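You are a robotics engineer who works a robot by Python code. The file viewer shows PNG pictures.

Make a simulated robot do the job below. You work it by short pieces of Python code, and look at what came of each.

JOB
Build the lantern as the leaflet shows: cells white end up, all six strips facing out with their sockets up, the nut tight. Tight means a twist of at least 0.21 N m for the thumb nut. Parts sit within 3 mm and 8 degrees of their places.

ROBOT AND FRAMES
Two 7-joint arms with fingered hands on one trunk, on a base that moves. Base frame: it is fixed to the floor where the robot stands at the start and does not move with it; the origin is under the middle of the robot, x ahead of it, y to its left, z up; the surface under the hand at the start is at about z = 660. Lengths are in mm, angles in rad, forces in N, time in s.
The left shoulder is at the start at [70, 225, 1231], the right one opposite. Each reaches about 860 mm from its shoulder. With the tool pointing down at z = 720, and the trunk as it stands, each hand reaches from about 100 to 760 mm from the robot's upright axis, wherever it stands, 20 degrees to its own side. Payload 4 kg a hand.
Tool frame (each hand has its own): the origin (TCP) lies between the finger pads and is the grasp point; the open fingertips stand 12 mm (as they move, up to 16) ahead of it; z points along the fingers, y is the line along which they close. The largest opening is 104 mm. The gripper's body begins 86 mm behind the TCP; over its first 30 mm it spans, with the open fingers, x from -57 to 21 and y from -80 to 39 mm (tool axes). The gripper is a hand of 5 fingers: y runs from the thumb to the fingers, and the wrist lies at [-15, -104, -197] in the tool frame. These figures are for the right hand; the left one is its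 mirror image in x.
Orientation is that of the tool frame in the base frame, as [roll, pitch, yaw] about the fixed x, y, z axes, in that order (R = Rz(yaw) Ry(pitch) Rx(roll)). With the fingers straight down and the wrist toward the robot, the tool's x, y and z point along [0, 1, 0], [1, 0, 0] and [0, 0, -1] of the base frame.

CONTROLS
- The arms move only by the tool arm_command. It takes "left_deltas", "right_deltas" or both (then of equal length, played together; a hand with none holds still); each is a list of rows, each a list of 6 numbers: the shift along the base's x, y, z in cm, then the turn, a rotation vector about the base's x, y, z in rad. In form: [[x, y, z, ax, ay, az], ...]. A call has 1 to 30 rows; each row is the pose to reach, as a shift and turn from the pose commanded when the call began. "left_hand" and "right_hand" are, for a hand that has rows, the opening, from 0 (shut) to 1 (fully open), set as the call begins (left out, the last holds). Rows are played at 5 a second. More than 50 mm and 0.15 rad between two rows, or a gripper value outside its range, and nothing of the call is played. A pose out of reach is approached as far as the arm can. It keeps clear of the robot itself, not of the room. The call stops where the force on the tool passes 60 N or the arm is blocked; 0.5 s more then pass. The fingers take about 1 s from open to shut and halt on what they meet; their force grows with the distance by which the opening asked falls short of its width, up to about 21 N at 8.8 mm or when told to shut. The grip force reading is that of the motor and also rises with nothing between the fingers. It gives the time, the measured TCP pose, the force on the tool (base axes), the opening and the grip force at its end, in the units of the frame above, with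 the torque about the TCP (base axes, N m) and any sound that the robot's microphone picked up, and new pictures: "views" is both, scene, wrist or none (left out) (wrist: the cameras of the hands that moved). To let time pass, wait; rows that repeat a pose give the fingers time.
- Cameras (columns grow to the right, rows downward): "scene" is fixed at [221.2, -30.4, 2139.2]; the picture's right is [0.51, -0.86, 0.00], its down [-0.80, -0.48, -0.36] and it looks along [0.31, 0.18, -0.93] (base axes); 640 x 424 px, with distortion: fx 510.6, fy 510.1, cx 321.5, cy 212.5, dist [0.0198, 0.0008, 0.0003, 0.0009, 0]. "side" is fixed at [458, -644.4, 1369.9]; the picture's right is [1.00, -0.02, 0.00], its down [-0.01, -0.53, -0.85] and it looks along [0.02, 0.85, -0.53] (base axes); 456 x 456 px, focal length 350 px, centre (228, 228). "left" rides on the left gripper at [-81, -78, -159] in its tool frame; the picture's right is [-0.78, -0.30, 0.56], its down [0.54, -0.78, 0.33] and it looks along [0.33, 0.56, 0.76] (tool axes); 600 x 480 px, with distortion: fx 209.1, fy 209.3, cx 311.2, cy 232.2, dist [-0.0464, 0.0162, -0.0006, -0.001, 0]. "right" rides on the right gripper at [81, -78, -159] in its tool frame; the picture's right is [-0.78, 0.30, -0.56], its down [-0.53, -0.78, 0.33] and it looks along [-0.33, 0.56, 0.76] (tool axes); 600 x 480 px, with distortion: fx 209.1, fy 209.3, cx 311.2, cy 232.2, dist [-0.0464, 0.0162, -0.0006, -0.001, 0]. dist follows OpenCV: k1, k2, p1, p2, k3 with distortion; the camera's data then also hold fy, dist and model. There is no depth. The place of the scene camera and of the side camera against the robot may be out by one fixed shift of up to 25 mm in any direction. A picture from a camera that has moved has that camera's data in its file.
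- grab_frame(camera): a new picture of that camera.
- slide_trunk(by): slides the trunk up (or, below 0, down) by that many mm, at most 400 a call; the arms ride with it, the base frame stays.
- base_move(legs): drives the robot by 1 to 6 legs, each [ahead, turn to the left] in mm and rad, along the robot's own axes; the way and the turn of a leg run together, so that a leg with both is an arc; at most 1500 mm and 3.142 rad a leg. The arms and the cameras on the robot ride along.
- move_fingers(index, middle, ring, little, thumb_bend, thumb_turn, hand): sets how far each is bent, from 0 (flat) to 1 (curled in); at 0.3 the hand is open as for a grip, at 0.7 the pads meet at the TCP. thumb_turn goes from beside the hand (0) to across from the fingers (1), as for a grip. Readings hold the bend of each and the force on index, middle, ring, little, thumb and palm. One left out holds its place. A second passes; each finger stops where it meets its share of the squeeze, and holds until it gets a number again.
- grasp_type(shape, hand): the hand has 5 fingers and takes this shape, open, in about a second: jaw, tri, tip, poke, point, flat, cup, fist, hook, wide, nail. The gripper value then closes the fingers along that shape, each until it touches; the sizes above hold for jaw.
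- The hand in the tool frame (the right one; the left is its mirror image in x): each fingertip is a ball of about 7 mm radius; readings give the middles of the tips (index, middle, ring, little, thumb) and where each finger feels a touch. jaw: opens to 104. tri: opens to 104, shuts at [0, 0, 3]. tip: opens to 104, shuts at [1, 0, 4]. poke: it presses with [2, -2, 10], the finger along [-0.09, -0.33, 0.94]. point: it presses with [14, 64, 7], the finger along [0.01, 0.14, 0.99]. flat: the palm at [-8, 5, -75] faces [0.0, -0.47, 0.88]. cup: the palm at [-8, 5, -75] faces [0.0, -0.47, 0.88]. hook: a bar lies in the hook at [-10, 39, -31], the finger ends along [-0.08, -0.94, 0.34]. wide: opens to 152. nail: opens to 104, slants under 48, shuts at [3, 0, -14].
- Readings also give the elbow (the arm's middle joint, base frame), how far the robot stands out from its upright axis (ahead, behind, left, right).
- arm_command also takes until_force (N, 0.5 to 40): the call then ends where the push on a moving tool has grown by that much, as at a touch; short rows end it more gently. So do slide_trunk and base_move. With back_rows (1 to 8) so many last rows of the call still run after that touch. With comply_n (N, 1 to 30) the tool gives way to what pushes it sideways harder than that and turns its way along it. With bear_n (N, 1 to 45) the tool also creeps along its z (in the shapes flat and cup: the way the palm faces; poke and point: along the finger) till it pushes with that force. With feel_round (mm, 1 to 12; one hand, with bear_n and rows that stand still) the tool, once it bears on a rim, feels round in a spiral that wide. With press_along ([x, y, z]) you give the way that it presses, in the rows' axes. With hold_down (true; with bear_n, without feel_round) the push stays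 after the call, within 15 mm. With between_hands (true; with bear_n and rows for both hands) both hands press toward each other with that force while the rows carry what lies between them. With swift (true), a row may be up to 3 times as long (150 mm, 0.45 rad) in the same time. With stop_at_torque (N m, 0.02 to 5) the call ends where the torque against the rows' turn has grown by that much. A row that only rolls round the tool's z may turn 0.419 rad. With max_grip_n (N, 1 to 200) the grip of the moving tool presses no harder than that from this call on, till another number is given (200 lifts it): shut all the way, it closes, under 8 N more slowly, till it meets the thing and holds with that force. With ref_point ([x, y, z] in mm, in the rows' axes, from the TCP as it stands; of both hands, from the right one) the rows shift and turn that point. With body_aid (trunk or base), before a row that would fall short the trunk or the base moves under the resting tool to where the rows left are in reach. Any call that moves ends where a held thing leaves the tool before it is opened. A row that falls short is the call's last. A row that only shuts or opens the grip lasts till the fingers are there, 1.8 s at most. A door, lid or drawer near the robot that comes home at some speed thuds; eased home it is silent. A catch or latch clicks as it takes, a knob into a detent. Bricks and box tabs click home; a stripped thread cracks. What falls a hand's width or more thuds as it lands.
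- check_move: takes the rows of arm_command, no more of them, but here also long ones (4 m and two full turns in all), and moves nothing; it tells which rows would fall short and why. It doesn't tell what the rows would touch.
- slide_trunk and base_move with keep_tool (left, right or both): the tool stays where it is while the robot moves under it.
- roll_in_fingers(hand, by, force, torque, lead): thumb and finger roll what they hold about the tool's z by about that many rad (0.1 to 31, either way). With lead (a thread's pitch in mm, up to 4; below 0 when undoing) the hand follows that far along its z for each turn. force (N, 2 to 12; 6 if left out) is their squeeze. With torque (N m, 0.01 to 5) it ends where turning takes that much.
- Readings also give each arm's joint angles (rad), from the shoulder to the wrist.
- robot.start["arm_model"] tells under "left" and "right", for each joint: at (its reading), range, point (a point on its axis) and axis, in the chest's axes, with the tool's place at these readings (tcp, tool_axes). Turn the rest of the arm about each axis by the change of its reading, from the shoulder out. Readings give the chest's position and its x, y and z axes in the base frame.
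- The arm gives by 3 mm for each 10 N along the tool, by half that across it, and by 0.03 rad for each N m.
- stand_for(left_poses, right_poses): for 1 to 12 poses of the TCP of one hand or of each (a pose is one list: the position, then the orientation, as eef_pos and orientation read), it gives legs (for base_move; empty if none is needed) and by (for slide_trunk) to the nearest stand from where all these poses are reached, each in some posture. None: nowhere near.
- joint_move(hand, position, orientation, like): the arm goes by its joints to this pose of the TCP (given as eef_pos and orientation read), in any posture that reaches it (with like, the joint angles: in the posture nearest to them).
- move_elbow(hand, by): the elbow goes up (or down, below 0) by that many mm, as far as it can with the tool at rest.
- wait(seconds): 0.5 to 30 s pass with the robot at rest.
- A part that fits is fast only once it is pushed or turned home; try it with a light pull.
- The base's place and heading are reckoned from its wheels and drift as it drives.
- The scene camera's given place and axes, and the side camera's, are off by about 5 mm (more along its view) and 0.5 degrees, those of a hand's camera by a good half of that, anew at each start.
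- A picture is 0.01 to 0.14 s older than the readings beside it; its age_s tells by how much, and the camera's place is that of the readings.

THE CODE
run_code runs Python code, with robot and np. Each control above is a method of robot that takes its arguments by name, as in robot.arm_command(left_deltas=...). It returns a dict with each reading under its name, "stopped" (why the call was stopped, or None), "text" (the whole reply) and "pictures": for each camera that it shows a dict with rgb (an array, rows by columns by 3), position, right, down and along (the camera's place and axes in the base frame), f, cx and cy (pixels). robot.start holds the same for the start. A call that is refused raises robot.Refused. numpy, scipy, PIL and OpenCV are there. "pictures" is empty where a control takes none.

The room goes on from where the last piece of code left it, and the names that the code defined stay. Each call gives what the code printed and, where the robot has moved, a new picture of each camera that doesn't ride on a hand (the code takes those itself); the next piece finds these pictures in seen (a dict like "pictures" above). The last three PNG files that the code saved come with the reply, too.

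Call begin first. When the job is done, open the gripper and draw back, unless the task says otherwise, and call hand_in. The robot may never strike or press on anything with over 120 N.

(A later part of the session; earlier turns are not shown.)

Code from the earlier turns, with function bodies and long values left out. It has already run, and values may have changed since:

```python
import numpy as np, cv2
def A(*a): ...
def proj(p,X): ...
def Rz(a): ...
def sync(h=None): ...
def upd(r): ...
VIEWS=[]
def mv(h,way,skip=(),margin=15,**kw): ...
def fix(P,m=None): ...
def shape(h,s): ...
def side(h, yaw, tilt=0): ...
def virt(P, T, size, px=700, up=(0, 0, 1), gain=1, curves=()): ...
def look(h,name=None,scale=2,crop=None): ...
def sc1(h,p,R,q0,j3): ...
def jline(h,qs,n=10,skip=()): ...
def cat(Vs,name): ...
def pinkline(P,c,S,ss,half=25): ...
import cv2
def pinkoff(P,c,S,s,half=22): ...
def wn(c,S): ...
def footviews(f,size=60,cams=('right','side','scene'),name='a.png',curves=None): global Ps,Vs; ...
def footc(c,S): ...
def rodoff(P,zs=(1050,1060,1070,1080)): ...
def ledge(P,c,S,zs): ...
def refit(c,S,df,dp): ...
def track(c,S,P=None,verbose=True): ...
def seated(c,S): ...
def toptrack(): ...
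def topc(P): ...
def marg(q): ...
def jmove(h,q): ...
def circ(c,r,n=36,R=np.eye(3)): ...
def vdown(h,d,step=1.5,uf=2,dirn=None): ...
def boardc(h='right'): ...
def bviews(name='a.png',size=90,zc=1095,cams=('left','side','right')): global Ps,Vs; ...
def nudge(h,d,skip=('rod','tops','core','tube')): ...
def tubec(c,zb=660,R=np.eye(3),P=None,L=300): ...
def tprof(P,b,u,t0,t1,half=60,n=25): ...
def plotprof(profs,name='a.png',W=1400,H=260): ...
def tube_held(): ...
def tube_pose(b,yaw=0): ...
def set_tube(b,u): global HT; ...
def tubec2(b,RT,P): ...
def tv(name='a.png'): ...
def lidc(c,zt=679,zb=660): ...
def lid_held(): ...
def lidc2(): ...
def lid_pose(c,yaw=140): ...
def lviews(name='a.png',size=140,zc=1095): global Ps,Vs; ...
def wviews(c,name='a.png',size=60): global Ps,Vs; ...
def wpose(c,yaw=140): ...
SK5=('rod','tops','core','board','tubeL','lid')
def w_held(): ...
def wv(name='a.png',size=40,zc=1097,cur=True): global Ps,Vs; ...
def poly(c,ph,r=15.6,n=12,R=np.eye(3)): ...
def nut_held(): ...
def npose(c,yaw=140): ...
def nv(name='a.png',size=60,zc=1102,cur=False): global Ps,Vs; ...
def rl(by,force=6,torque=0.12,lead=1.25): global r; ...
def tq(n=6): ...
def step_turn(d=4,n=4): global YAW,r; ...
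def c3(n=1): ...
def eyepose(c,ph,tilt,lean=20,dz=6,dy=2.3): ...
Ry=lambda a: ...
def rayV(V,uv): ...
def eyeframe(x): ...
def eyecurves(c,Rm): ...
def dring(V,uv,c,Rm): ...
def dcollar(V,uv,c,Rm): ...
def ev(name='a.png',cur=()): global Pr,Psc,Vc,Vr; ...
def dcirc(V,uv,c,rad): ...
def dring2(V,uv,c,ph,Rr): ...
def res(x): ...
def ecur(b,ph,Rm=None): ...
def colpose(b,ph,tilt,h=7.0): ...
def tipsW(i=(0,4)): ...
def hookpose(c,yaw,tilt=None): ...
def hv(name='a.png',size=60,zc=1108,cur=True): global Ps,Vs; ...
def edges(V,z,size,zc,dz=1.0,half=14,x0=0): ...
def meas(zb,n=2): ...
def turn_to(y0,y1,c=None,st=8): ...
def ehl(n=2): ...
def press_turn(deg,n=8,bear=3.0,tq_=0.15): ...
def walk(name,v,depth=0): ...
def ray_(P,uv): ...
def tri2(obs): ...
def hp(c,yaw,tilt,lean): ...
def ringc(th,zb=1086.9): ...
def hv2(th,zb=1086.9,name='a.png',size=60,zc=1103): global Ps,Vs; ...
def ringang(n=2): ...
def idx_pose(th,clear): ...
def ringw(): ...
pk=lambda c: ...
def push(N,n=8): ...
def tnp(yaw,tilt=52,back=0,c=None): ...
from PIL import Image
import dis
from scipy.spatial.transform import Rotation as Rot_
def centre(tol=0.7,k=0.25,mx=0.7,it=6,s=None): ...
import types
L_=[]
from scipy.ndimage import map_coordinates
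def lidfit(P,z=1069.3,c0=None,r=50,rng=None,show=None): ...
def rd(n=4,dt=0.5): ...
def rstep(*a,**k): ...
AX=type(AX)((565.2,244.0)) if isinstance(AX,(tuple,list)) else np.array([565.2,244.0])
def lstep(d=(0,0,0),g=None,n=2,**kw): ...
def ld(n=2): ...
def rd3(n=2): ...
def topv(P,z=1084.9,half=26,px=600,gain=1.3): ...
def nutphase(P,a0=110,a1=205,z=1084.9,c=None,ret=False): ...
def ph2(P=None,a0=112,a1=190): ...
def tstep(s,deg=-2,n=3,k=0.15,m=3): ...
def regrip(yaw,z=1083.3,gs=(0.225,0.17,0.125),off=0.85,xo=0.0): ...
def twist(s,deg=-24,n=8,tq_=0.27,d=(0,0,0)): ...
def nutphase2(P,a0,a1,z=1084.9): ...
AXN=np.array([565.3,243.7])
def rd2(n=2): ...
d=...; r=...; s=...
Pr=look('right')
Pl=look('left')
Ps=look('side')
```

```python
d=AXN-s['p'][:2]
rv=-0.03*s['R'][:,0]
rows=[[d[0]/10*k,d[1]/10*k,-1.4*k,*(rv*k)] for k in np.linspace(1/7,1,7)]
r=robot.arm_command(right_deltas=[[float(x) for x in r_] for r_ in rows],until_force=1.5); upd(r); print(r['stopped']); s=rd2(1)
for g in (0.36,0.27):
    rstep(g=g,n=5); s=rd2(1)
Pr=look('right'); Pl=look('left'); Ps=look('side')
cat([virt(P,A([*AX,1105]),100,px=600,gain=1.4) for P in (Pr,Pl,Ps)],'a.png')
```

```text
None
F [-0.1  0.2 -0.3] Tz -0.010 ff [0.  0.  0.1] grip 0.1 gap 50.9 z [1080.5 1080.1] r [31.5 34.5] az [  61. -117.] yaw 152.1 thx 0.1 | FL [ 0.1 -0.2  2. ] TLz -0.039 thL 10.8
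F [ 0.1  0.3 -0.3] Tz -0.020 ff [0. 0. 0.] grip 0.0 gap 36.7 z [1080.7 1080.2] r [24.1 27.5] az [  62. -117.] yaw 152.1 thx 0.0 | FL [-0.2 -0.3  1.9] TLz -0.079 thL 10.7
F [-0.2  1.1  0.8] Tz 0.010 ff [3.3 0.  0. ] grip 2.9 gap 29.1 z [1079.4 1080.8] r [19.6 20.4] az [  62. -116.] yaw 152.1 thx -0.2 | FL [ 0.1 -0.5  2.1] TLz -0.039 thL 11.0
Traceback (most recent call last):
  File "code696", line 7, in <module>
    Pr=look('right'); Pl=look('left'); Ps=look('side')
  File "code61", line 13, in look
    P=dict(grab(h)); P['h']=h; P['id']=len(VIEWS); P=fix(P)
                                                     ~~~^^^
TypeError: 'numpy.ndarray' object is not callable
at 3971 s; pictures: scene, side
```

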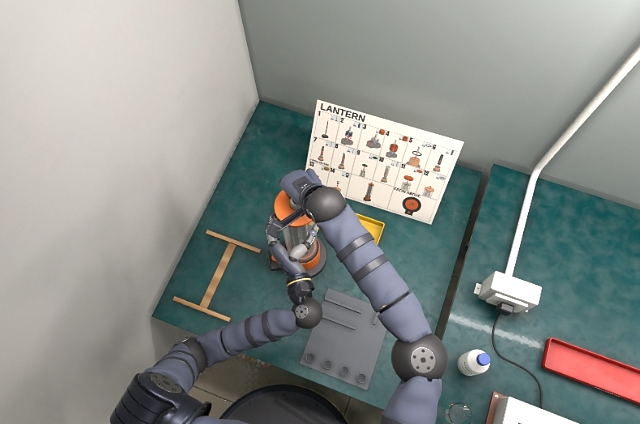

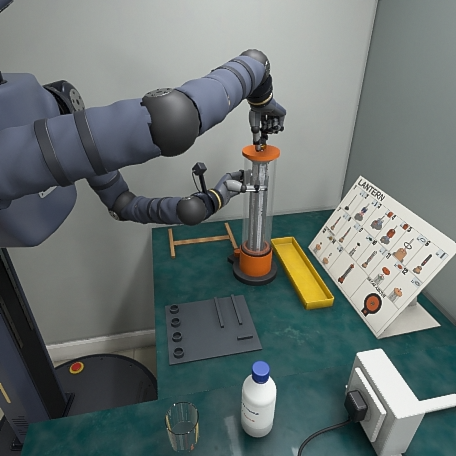

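```python
import gc
c=[o for o in gc.get_objects() if isinstance(o,types.FunctionType) and o.__name__=='rv']
print(c)
users=[k for k,v in list(globals().items()) if isinstance(v,types.FunctionType) and 'rv' in v.__code__.co_names]
print(users)
dis.dis(fix)
print([x for x in L_ if x.startswith('rv(')])
names_before={x.split('(')[0] for x in L_}
print('lost:',[n for n in names_before if not isinstance(globals().get(n),types.FunctionType)])
```

```text
[]
['Rz', 'Rx', 'rows_to', 'rot_a2b', 'fix', 'smooth', 'fuse', 'precise', 'm_hous5', 'm_ring5', 'm_ringB', 'm_ringS', 'core_top', 'core_plumb']
 23           RESUME                   0

 24           LOAD_CONST               1 ('raw')
              LOAD_FAST                0 (P)
              CONTAINS_OP              0
              POP_JUMP_IF_FALSE        8 (to L1)
              LOAD_FAST                0 (P)
              LOAD_CONST               1 ('raw')
              BINARY_SUBSCR
              UNPACK_SEQUENCE          2
              STORE_FAST_STORE_FAST   35 (p0, Rc)
              JUMP_FORWARD            24 (to L2)

 25   L1:     LOAD_GLOBAL              1 (A + NULL)
              LOAD_FAST                0 (P)
              LOAD_CONST               2 ('position')
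              BINARY_SUBSCR
              CALL                     1
              LOAD_GLOBAL              3 (camR + NULL)
              LOAD_FAST                0 (P)
              CALL                     1
              STORE_FAST_STORE_FAST   50 (Rc, p0)

 26   L2:     LOAD_FAST                1 (m)
              POP_JUMP_IF_NOT_NONE    12 (to L3)
              LOAD_GLOBAL              4 (MOUNT)
              LOAD_FAST                0 (P)
              LOAD_CONST               3 ('h')
              BINARY_SUBSCR
              BINARY_SUBSCR
              JUMP_FORWARD             1 (to L4)
      L3:     LOAD_FAST                1 (m)
      L4:     STORE_FAST               1 (m)

 27           LOAD_FAST                3 (Rc)
              LOAD_GLOBAL              7 (rv + NULL)
              LOAD_FAST                1 (m)
              LOAD_CONST               4 (3)
              LOAD_CONST               0 (None)
              BINARY_SLICE
              CALL                     1
              BINARY_OP                4 (@)
              STORE_FAST               4 (R)
              LOAD_GLOBAL              9 (dict + NULL)
              LOAD_FAST                0 (P)
              CALL                     1
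              STORE_FAST_LOAD_FAST    85 (o, o)
              LOAD_ATTR               11 (update + NULL|self)
              LOAD_FAST_LOAD_FAST     35 (p0, Rc)
              BUILD_TUPLE              2
              LOAD_FAST_LOAD_FAST     35 (p0, Rc)
              LOAD_FAST                1 (m)
              LOAD_CONST               0 (None)
              LOAD_CONST               4 (3)
              BINARY_SLICE
              BINARY_OP                4 (@)
              BINARY_OP                0 (+)
              LOAD_FAST                4 (R)
              LOAD_CONST               0 (None)
              LOAD_CONST               0 (None)
              BUILD_SLICE              2
              LOAD_CONST               5 (0)
              BUILD_TUPLE              2
              BINARY_SUBSCR
              LOAD_FAST                4 (R)
              LOAD_CONST               0 (None)
              LOAD_CONST               0 (None)
              BUILD_SLICE              2
              LOAD_CONST               6 (1)
              BUILD_TUPLE              2
              BINARY_SUBSCR
              LOAD_FAST                4 (R)
              LOAD_CONST               0 (None)
              LOAD_CONST               0 (None)
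              BUILD_SLICE              2
              LOAD_CONST               7 (2)
              BUILD_TUPLE              2
              BINARY_SUBSCR
              LOAD_CONST               8 (('raw', 'position', 'right', 'down', 'along'))
              CALL_KW                  5
              POP_TOP
              LOAD_FAST                5 (o)
              RETURN_VALUE
['rv(v)']
lost: ['rv']
at 3971 s; pictures: none, as the robot has not moved
```

```python
def rv(v): return Rot_.from_rotvec(np.asarray(v,float)).as_matrix()
print(Rz(0.3)[:2,:2])
s=rd2(2); s=rd2(2)
Pr=look('right'); Pl=look('left'); Ps=look('side')
cat([virt(P,A([*AX,1105]),100,px=600,gain=1.4) for P in (Pr,Pl,Ps)],'a.png')
```

```text
[[ 1.    -0.005]
 [ 0.005  1.   ]]
F [0.  0.8 0.6] Tz -0.020 ff [0.8 0.  0. ] grip 3.4 gap 29.5 z [1079.6 1079.4] r [20.9 21.2] az [  64. -116.] yaw 152.1 thx -0.2 | FL [-0.1 -0.5  1.6] TLz -0.039 thL 10.8
F [-0.   0.8  0.1] Tz 0.010 ff [2.6 0.  0. ] grip 3.0 gap 29.2 z [1079.6 1080.3] r [20.7 20.7] az [  63. -116.] yaw 152.1 thx 0.0 | FL [-0.5 -0.4  1.9] TLz -0.064 thL 10.9
at 3973 s; pictures: scene, side, a.png
```

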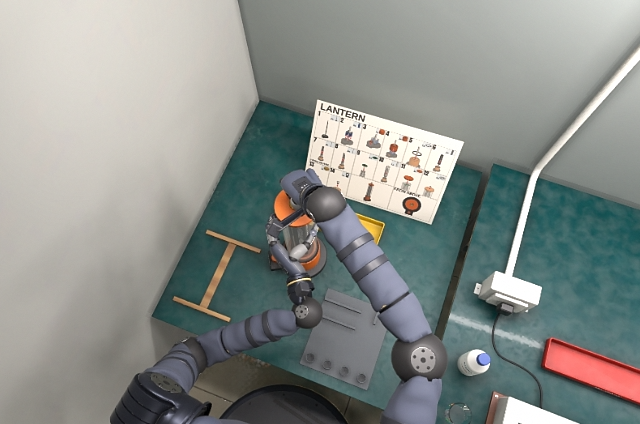

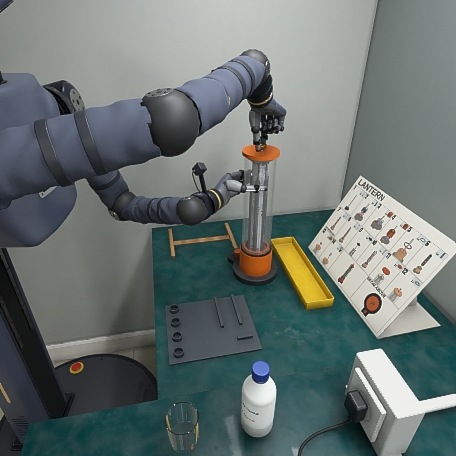

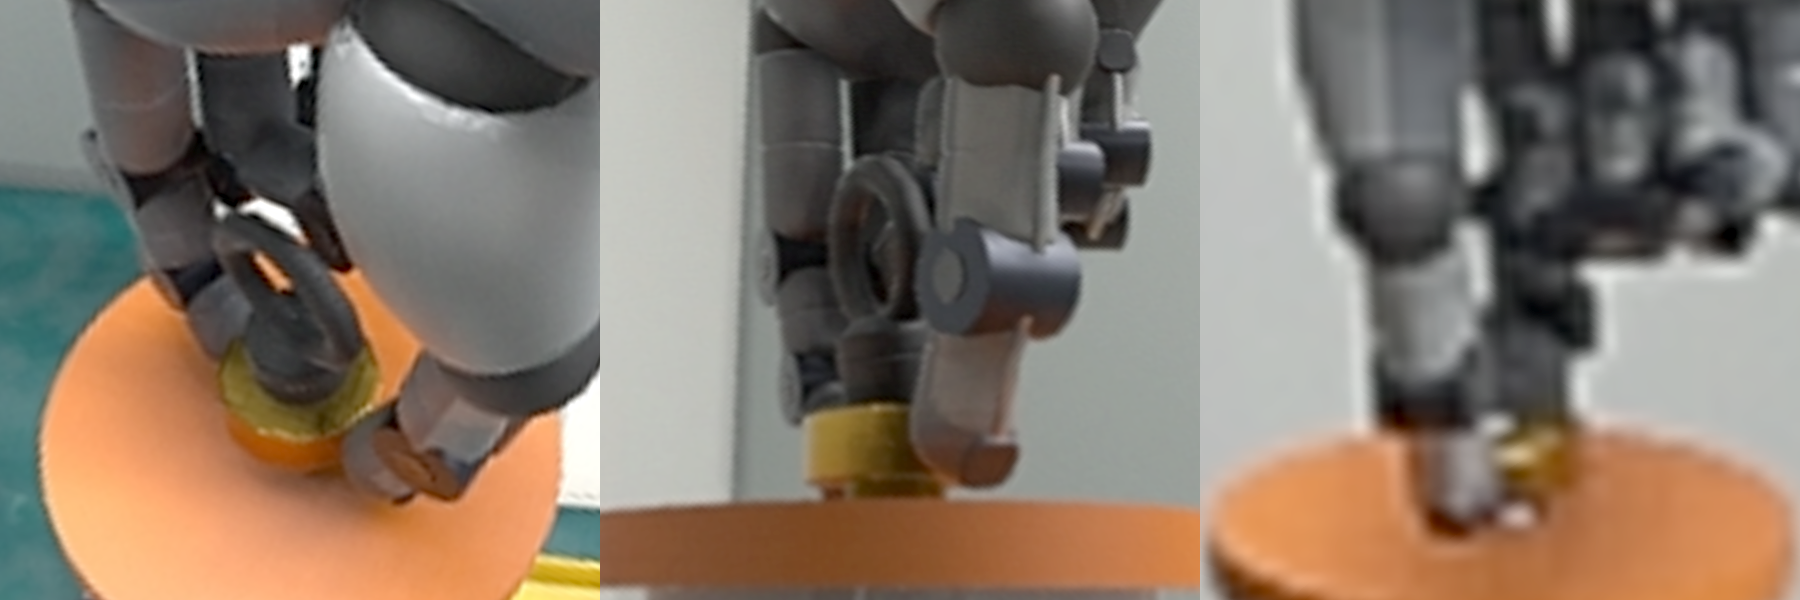

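```python
r=robot.move_fingers(hand='left',middle=0.33); upd(r)
for i in range(4):
    s=rd2(1); print('    ',s['r']['left_finger forces'],s['r']['left_bend'])
```

```text
F [ 0.5  1.5 -0.1] Tz -0.039 ff [2.6 0.  1. ] grip 2.2 gap 28.8 z [1079.6 1080.4] r [20.6 19.9] az [  63. -113.] yaw 152.1 thx -0.9 | FL [ 0.  -2.5  0.8] TLz -0.076 thL 10.5
     [7.9, 0.0, 0.1, 0.1, 10.5, 0.0] [0.38, 0.33, 0.25, 0.27, 0.44, 0.98]
F [0.1 1.3 0.2] Tz 0.050 ff [1.7 0.1 0. ] grip 1.5 gap 29.0 z [1079.7 1080.6] r [20.6 20.6] az [  63. -116.] yaw 152.1 thx -0.1 | FL [-0.2 -2.7  1.2] TLz -0.096 thL 10.8
     [7.7, 0.1, 0.0, 0.0, 10.8, 0.1] [0.38, 0.33, 0.25, 0.27, 0.44, 0.98]
F [-0.1  1.3  0.2] Tz 0.020 ff [0.7 0.  0. ] grip 0.1 gap 29.5 z [1079.4 1079.3] r [20.6 21.5] az [  63. -117.] yaw 152.1 thx 0.5 | FL [-0.3 -2.8  0.9] TLz -0.096 thL 10.5
     [8.0, 0.1, 0.1, 0.0, 10.5, 0.0] [0.38, 0.33, 0.25, 0.27, 0.44, 0.98]
F [-0.1  0.2  0. ] Tz 0.010 ff [0.3 0.  0. ] grip 0.0 gap 29.1 z [1079.3 1080.3] r [21.8 23.6] az [  62. -118.] yaw 152.1 thx 0.3 | FL [ 0.2 -2.5  0.9] TLz -0.066 thL 10.6
     [8.0, 0.0, 0.0, 0.0, 10.6, 0.0] [0.38, 0.33, 0.25, 0.27, 0.44, 0.98]
at 3976 s; pictures: scene, side
```

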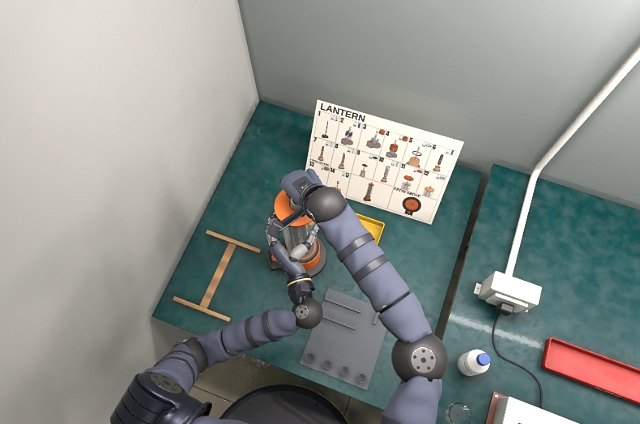

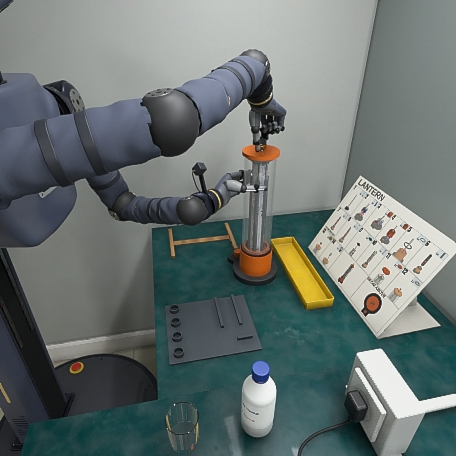

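```python
lstep((0,-0.7,0),n=2)
rstep(g=0.235,n=5)
for i in range(4):
    s=rd2(1); print('    ',s['r']['left_finger forces'],s['r']['left_bend'])
```

```text
STOP stopped in row 2 (right hand): the held thing left the tool; the commanded pose is now the measured one
F [ 0.6  1.6 -0.1] Tz 0.041 ff [6.8 0.  5.4] grip 9.3 gap 27.5 z [1079.3 1080.2] r [18.8 19.3] az [  60. -115.] yaw 152.1 thx -0.5 | FL [ 0.  -1.7  1.2] TLz -0.088 thL 10.1
     [8.2, 0.1, 0.0, 0.1, 10.1, 0.0] [0.38, 0.33, 0.25, 0.27, 0.45, 0.98]
F [0.4 1.2 0. ] Tz 0.010 ff [6.8 0.1 5. ] grip 4.8 gap 24.6 z [1079.8 1080. ] r [18.7 18.9] az [  60. -119.] yaw 152.1 thx 0.9 | FL [ 0.  -1.9  0.9] TLz -0.097 thL 10.1
     [8.1, 0.0, 0.0, 0.0, 10.1, 0.1] [0.38, 0.33, 0.25, 0.27, 0.45, 0.98]
F [-0.   1.4  0.1] Tz 0.030 ff [2.7 0.1 1.3] grip 2.7 gap 25.8 z [1080.2 1080. ] r [20.3 19.6] az [  64. -114.] yaw 152.1 thx -0.8 | FL [-0.  -2.2  0.7] TLz -0.067 thL 10.0
     [8.2, 0.0, 0.1, 0.0, 10.0, 0.0] [0.38, 0.33, 0.25, 0.27, 0.45, 0.98]
F [-0.2  1.1 -0.3] Tz -0.020 ff [4.6 0.  3.3] grip 6.1 gap 26.6 z [1080.  1079.5] r [20.2 18.7] az [  64. -116.] yaw 152.1 thx 0.0 | FL [-0.2 -1.9  1.1] TLz -0.098 thL 10.0
     [8.2, 0.1, 0.0, 0.0, 10.0, 0.0] [0.38, 0.33, 0.25, 0.27, 0.45, 0.98]
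at 3980 s; pictures: scene, side
```

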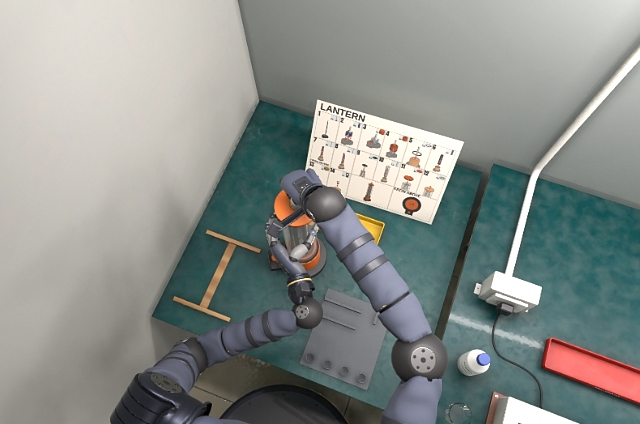

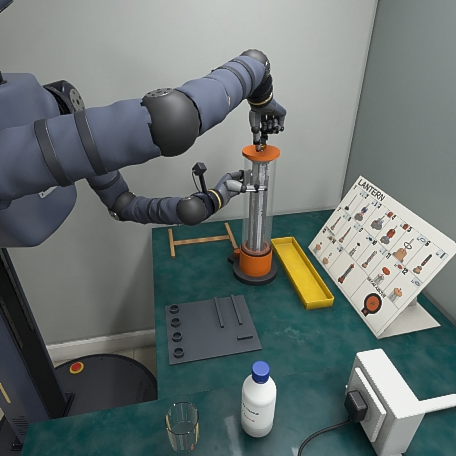

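```python
rstep(g=0.34,n=5)
lstep((0,0.4,0),g=0.74,n=7); F,r=ld(2)
for i in range(4):
    if np.linalg.norm(F[:2])<1: break
    d=F[:2]/np.linalg.norm(F[:2])*min(1.0,0.25*np.linalg.norm(F[:2])); lstep((d[0],d[1],0),n=2); F,r=ld(1)
s=rd2(1)
print(ph2(a0=112,a1=200))
```

```text
L F [-0.3  0.1  0.1] T [ 0.03  0.01 -0.06] gap 80.3 grip 7.7 ff [3.8, 0.9, 1.6, 0.5, 6.1, 0.0] p [562.8, 244.5, 977.4] tips [[-5.7, 47.4, 4.1], [10.4, 48.1, 4.1], [0.3, -48.5, 2.7]]
F [-0.1  0.2  0.1] Tz 0.040 ff [0.  0.1 0.1] grip 0.1 gap 34.3 z [1079.6 1079.2] r [24.2 26.8] az [  63. -117.] yaw 152.1 thx 0.2 | FL [-0.4  0.1  0.7] TLz -0.070 thL 7.6
(array([564. , 243.5]), 41, np.float64(0.84), (np.float64(20.7), np.float64(0.101), np.float64(0.294)))
at 3986 s; pictures: scene, side
```

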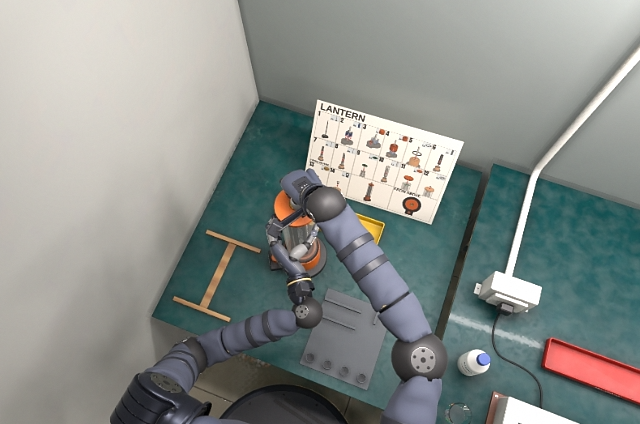

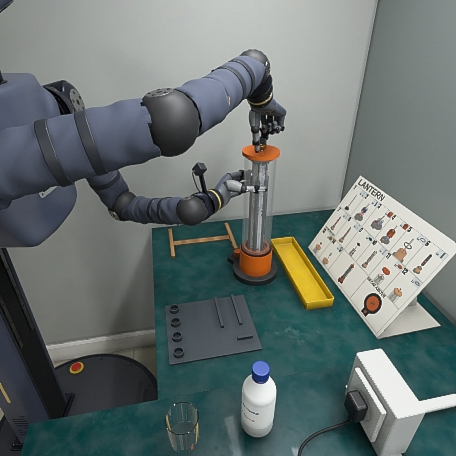

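```python
lstep(g=0.71,n=6)
u_=s['R'][:,1]
rstep(u_*0.6+A([0,0,-0.6]),n=2); s=rd2(1)
for g in (0.265,0.225,0.19):
    rstep(g=g,n=6); s=rd2(2)
    if np.linalg.norm(s['F'])>4 or s['tips'][:,2].max()>1082: break
print(s['r']['left_finger forces'])
```

```text
F [ 0.4 -0.3  0.5] Tz 0.010 ff [0. 0. 0.] grip 0.0 gap 34.1 z [1079.3 1078.9] r [24.3 26.6] az [  62. -116.] yaw 152.1 thx 0.2 | FL [-0.2 -0.1  0.1] TLz -0.050 thL 11.4
F [0.1 0.3 0.4] Tz 0.000 ff [0.4 0.  0.2] grip 0.2 gap 26.7 z [1078.6 1079.2] r [21.8 18.3] az [  61. -114.] yaw 152.1 thx -0.3 | FL [ 0.2 -0.4 -0. ] TLz -0.034 thL 11.6
F [-0.2  0.2  1.3] Tz 0.035 ff [1.5 0.  1.6] grip 0.3 gap 21.6 z [1079.3 1079.3] r [18.7 19.3] az [  62. -112.] yaw 152.1 thx -1.1 | FL [ 0.5  0.2 -0. ] TLz -0.061 thL 7.4
F [-0.1 -0.4  0.5] Tz -0.015 ff [2.7 0.  2.8] grip 2.9 gap 22.1 z [1078.8 1079.1] r [18.7 19.2] az [  62. -112.] yaw 152.1 thx -1.1 | FL [0.1 0.2 0.5] TLz -0.001 thL 6.3
[4.1, 0.9, 1.7, 0.2, 6.3, 0.1]
at 3996 s; pictures: scene, side
```

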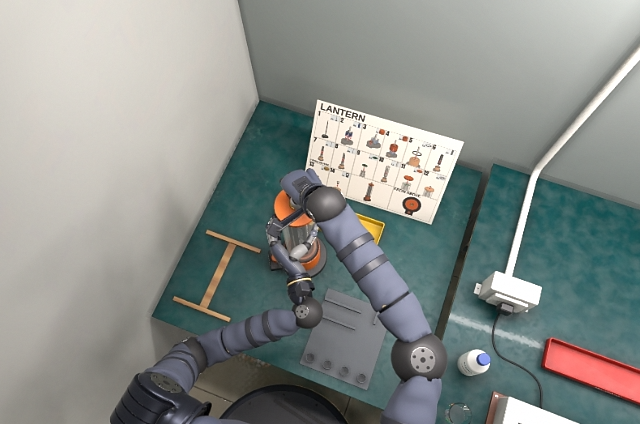

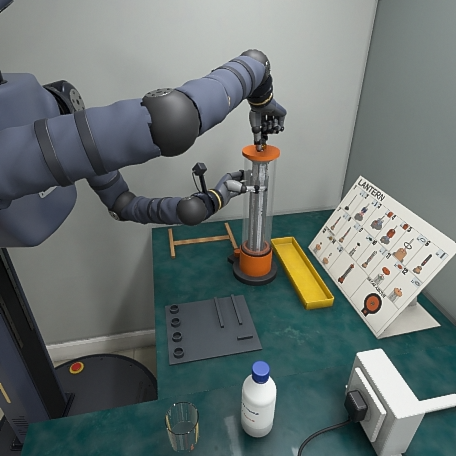

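```python
for g in (0.155,):
    rstep(g=g,n=6)
    for i in range(3): s=rd2(1)
print(s['r']['left_finger forces'])
```

```text
F [-0.4 -0.3  0.1] Tz -0.030 ff [5.8 0.1 6.1] grip 6.0 gap 21.0 z [1078.4 1080.2] r [17.9 17.2] az [  61. -112.] yaw 152.1 thx -0.9 | FL [-0.1  0.6  0.5] TLz -0.051 thL 8.2
F [-0.8 -0.2  0.8] Tz -0.021 ff [5.1 0.  5.6] grip 5.5 gap 21.1 z [1078.4 1080.2] r [18.  17.2] az [  61. -113.] yaw 152.0 thx -0.9 | FL [0.2 0.5 0.5] TLz -0.071 thL 5.5
F [-0.4  0.   0.5] Tz -0.010 ff [5.2 0.  5.6] grip 5.3 gap 21.1 z [1078.4 1080.2] r [18.  17.1] az [  61. -112.] yaw 152.1 thx -0.9 | FL [ 0.4  0.4 -0.2] TLz -0.021 thL 7.8
[4.7, 1.5, 2.0, 0.1, 7.8, 0.0]
at 3999 s; pictures: scene, side
```

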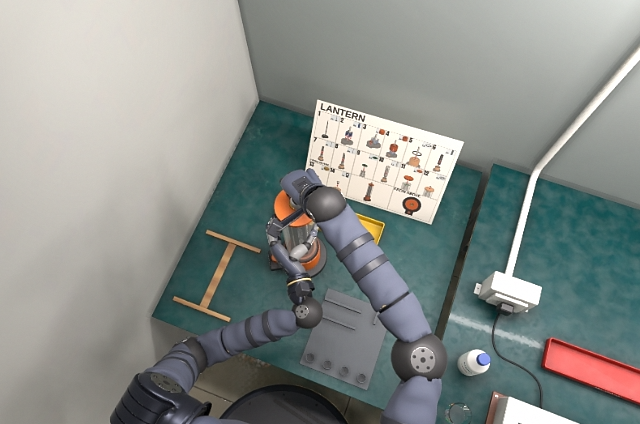

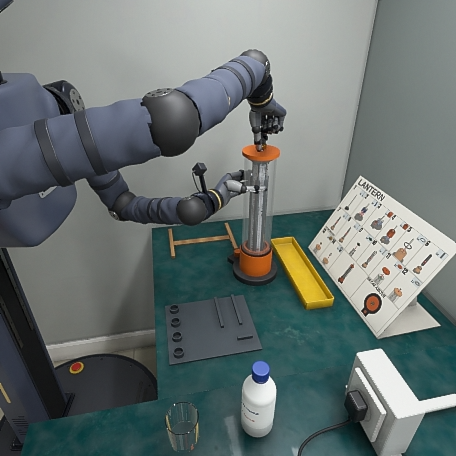

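```python
def tstep2(s,deg=-3,n=3,k=0.1,m=2,dz=0):
    ref=np.array([*AXN,1080.])-s['p']
    f=s['F']; d=np.r_[np.clip(f[:2]*k,-0.4,0.4),dz]
    r=rstep(d,yaw=deg,n=n,ref=ref)
    return rd2(m)
for i in range(3):
    s=tstep2(s)
    if s['T'][2]>0.25 or s['tips'][:,2].max()>1082.5 or np.linalg.norm(s['F'])>6: break
```

```text
F [-0.8  0.3  0.8] Tz 0.050 ff [7.4 0.  7.2] grip 6.0 gap 19.4 z [1080.2 1079.8] r [15.9 15.5] az [  60. -112.] yaw 149.4 thx -2.0 | FL [0.1 0.5 0.1] TLz 0.014 thL 1.4
F [-1.   1.5  0.1] Tz 0.079 ff [9.4 0.  8.6] grip 8.6 gap 19.5 z [1080.8 1079.6] r [15.9 15.5] az [  56. -113.] yaw 146.3 thx -2.6 | FL [-0.1 -0.2 -0. ] TLz 0.011 thL 2.3
F [0.3 1.4 0.8] Tz 0.115 ff [9.  0.  7.6] grip 8.7 gap 19.5 z [1080.1 1081.8] r [17.2 15. ] az [  55. -121.] yaw 143.4 thx -1.2 | FL [-0.4  0.3  0. ] TLz -0.040 thL 2.8
at 4006 s; pictures: scene, side
```

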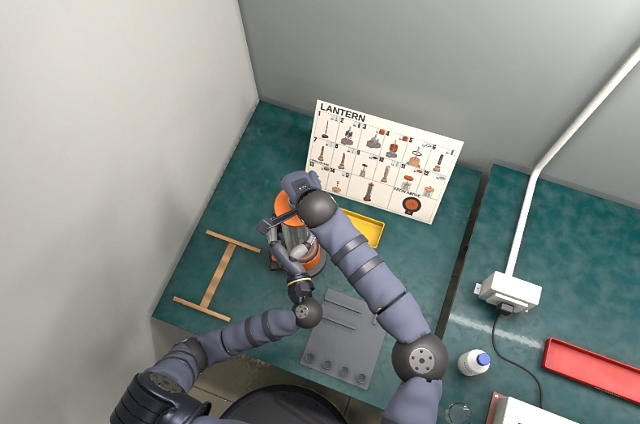

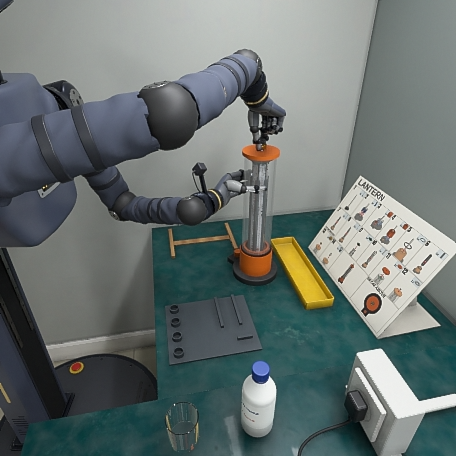

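```python
F,r=ld(1); print(r['left_bend'])
s=rd2(2)
Pr=look('right'); Pl=look('left')
cat([virt(P,A([*AX,1090]),80,px=600,gain=1.4) for P in (Pr,Pl)],'a.png')
look('right','b.png',2)
```

```text
L F [-0.6  0.5 -0.3] T [0.05 0.01 0.01] gap 76.1 grip 7.7 ff [1.1, 0.3, 0.6, 0.6, 2.0, 0.1] p [562.4, 244.7, 977.4] tips [[-5.7, 45.8, 3.6], [11.0, 45.5, 4.1], [-0.4, -46.1, 2.3]]
[0.41, 0.4, 0.41, 0.45, 0.42, 0.99]
F [0.1 0.4 9.4] Tz 0.030 ff [3.  0.  1.8] grip 11.5 gap 21.0 z [1091.7 1091.6] r [11.5 12.9] az [  58. -122.] yaw 142.8 thx 0.0 | FL [-0.6  0.8  0.2] TLz 0.021 thL 0.5
at 4008 s; pictures: scene, side, a.png, b.png
```

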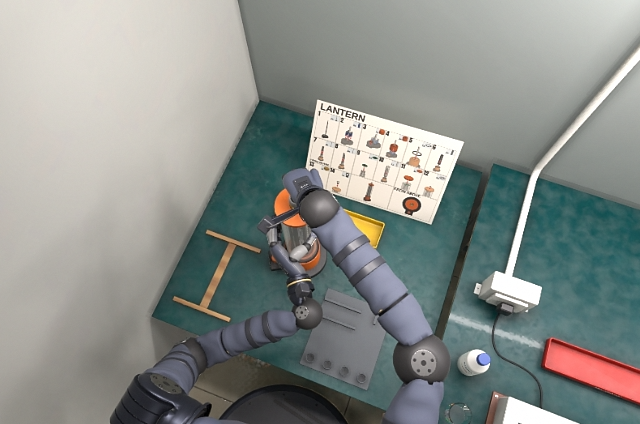

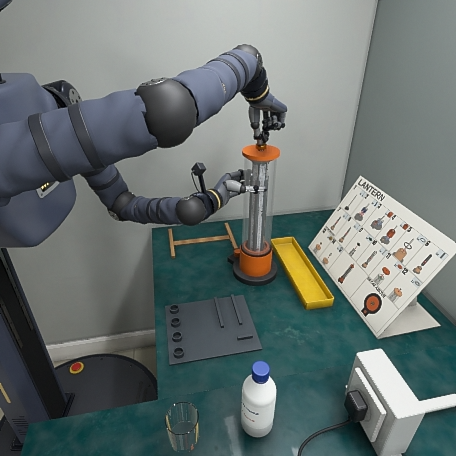

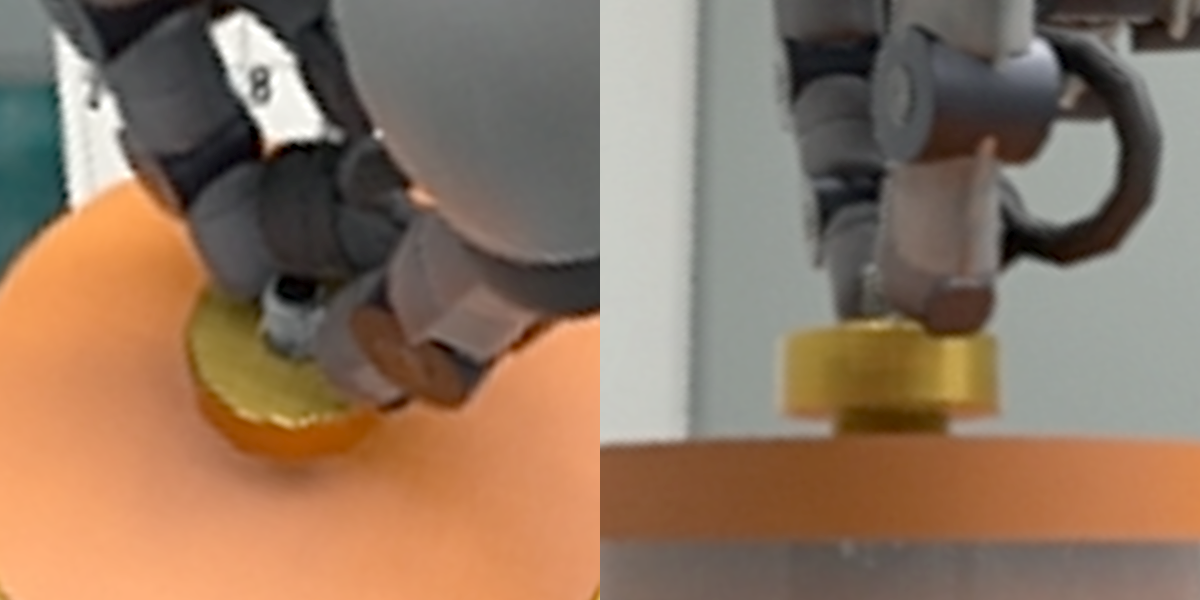

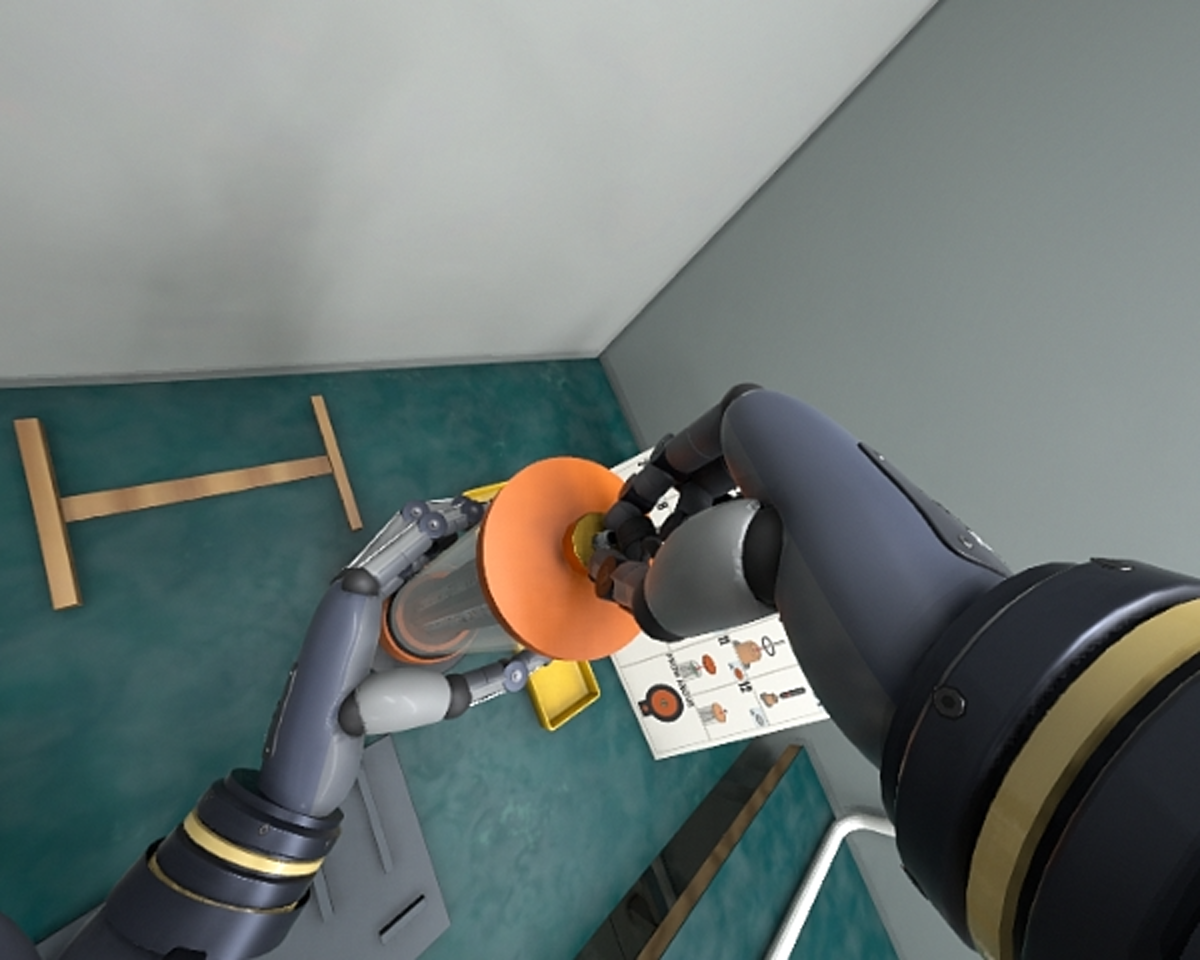

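```python
Ps=look('side'); Pc=look('scene')
print(s['r']['right_fingertips'],s['r'].get('right_touch'),s['r']['right_bend'],s['p'])
cat([virt(P,A([AXN[0]+5,AXN[1]-5,1108]),75,px=660,gain=g_) for P,g_ in ((Pr,2.0),(Pl,1.9),(Ps,1.4))],'a.png')
print(Pr['position'],Pl['position'])
```

```text
[[2.1, 13.3, 2.5], [-7.3, -5.7, -52.8], [-24.6, -7.4, -57.6], [-37.5, -9.5, -63.4], [0.0, -11.0, 1.7]] [[5.4, 13.9, 10.0], None, None, None, None] [0.67, 0.97, 0.97, 0.98, 0.65, 1.0] [ 565.   241.5 1093.7]
[ 452.891  224.948 1247.532] [ 416.196  135.368 1057.605]
at 4008 s; pictures: a.png
```

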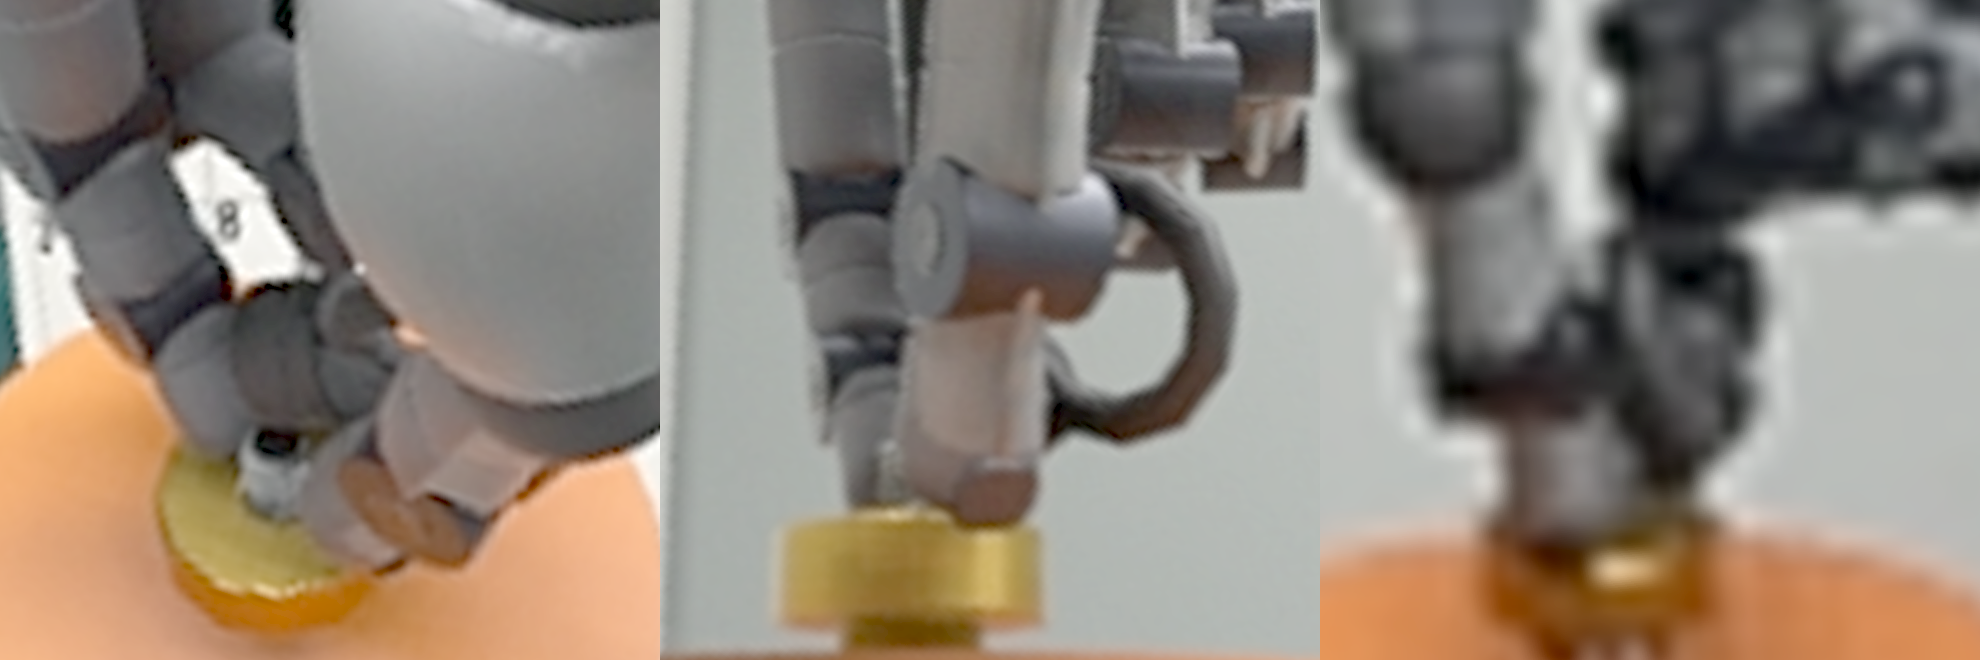

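```python
Pr=look('right'); Pl=look('left'); Ps=look('side')
cat([virt(P,A([AXN[0]+5,AXN[1]-5,1100]),110,px=660,gain=g_) for P,g_ in ((Pr,1.8),(Pl,1.7),(Ps,1.3))],'a.png')
```

```text
at 4008 s; pictures: a.png
```

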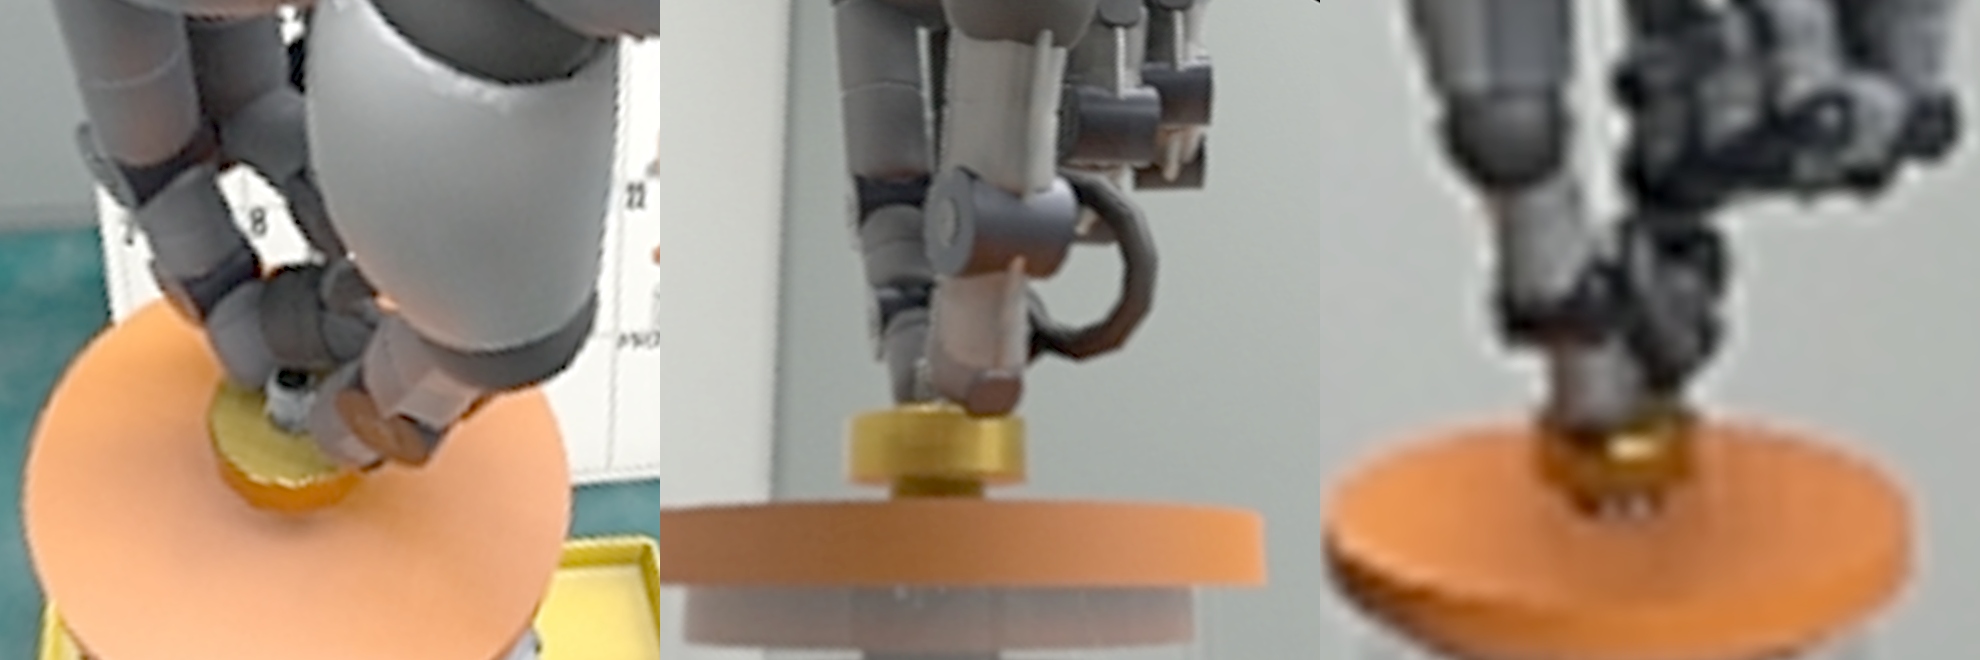

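```python
def eyeM(b,az,tilt,spin):
    a=np.radians(az); t=np.radians(tilt)
    ax=np.array([np.sin(t)*np.cos(a),np.sin(t)*np.sin(a),np.cos(t)])
    e1=np.array([np.cos(t)*np.cos(a),np.cos(t)*np.sin(a),-np.sin(t)]); e2=np.cross(ax,e1)
    sp=np.radians(spin); u=np.cos(sp)*e1+np.sin(sp)*e2
    th=np.linspace(0,2*np.pi,40,endpoint=False)[:,None]; b=np.array(b,float)
    C=lambda h,r:b+ax*h+r*(np.cos(th)*e1+np.sin(th)*e2)
    ring=lambda R_:b+ax*25.6+R_*(np.cos(th)*ax+np.sin(th)*u)
    return [C(0,8.8),C(13.5,8.8),ring(15.2),ring(9.6)]
TT=A([AXN[0]+6,AXN[1]-5,1103])
def showeye(x,name='a.png'):
    cur=eyeM(x[:3],*x[3:])
    Vs=[virt(P,TT,60,px=660,gain=g_,curves=cur) for P,g_ in ((Pr,2.2),(Pl,1.9),(Ps,1.4))]
    cat(Vs,name); return Vs
x_e=[AXN[0]+5.5,AXN[1]-2,1093.5,-40,45,0]
Vs=showeye(x_e)
cat([virt(P,TT,60,px=660,gain=g_) for P,g_ in ((Pr,2.6),(Pl,2.2),(Ps,1.6))],'b.png')
print(s['tips'])
```

```text
[[ 571.408  253.433 1091.677]
 [ 558.394  232.789 1091.61 ]]
at 4008 s; pictures: a.png, b.png
```

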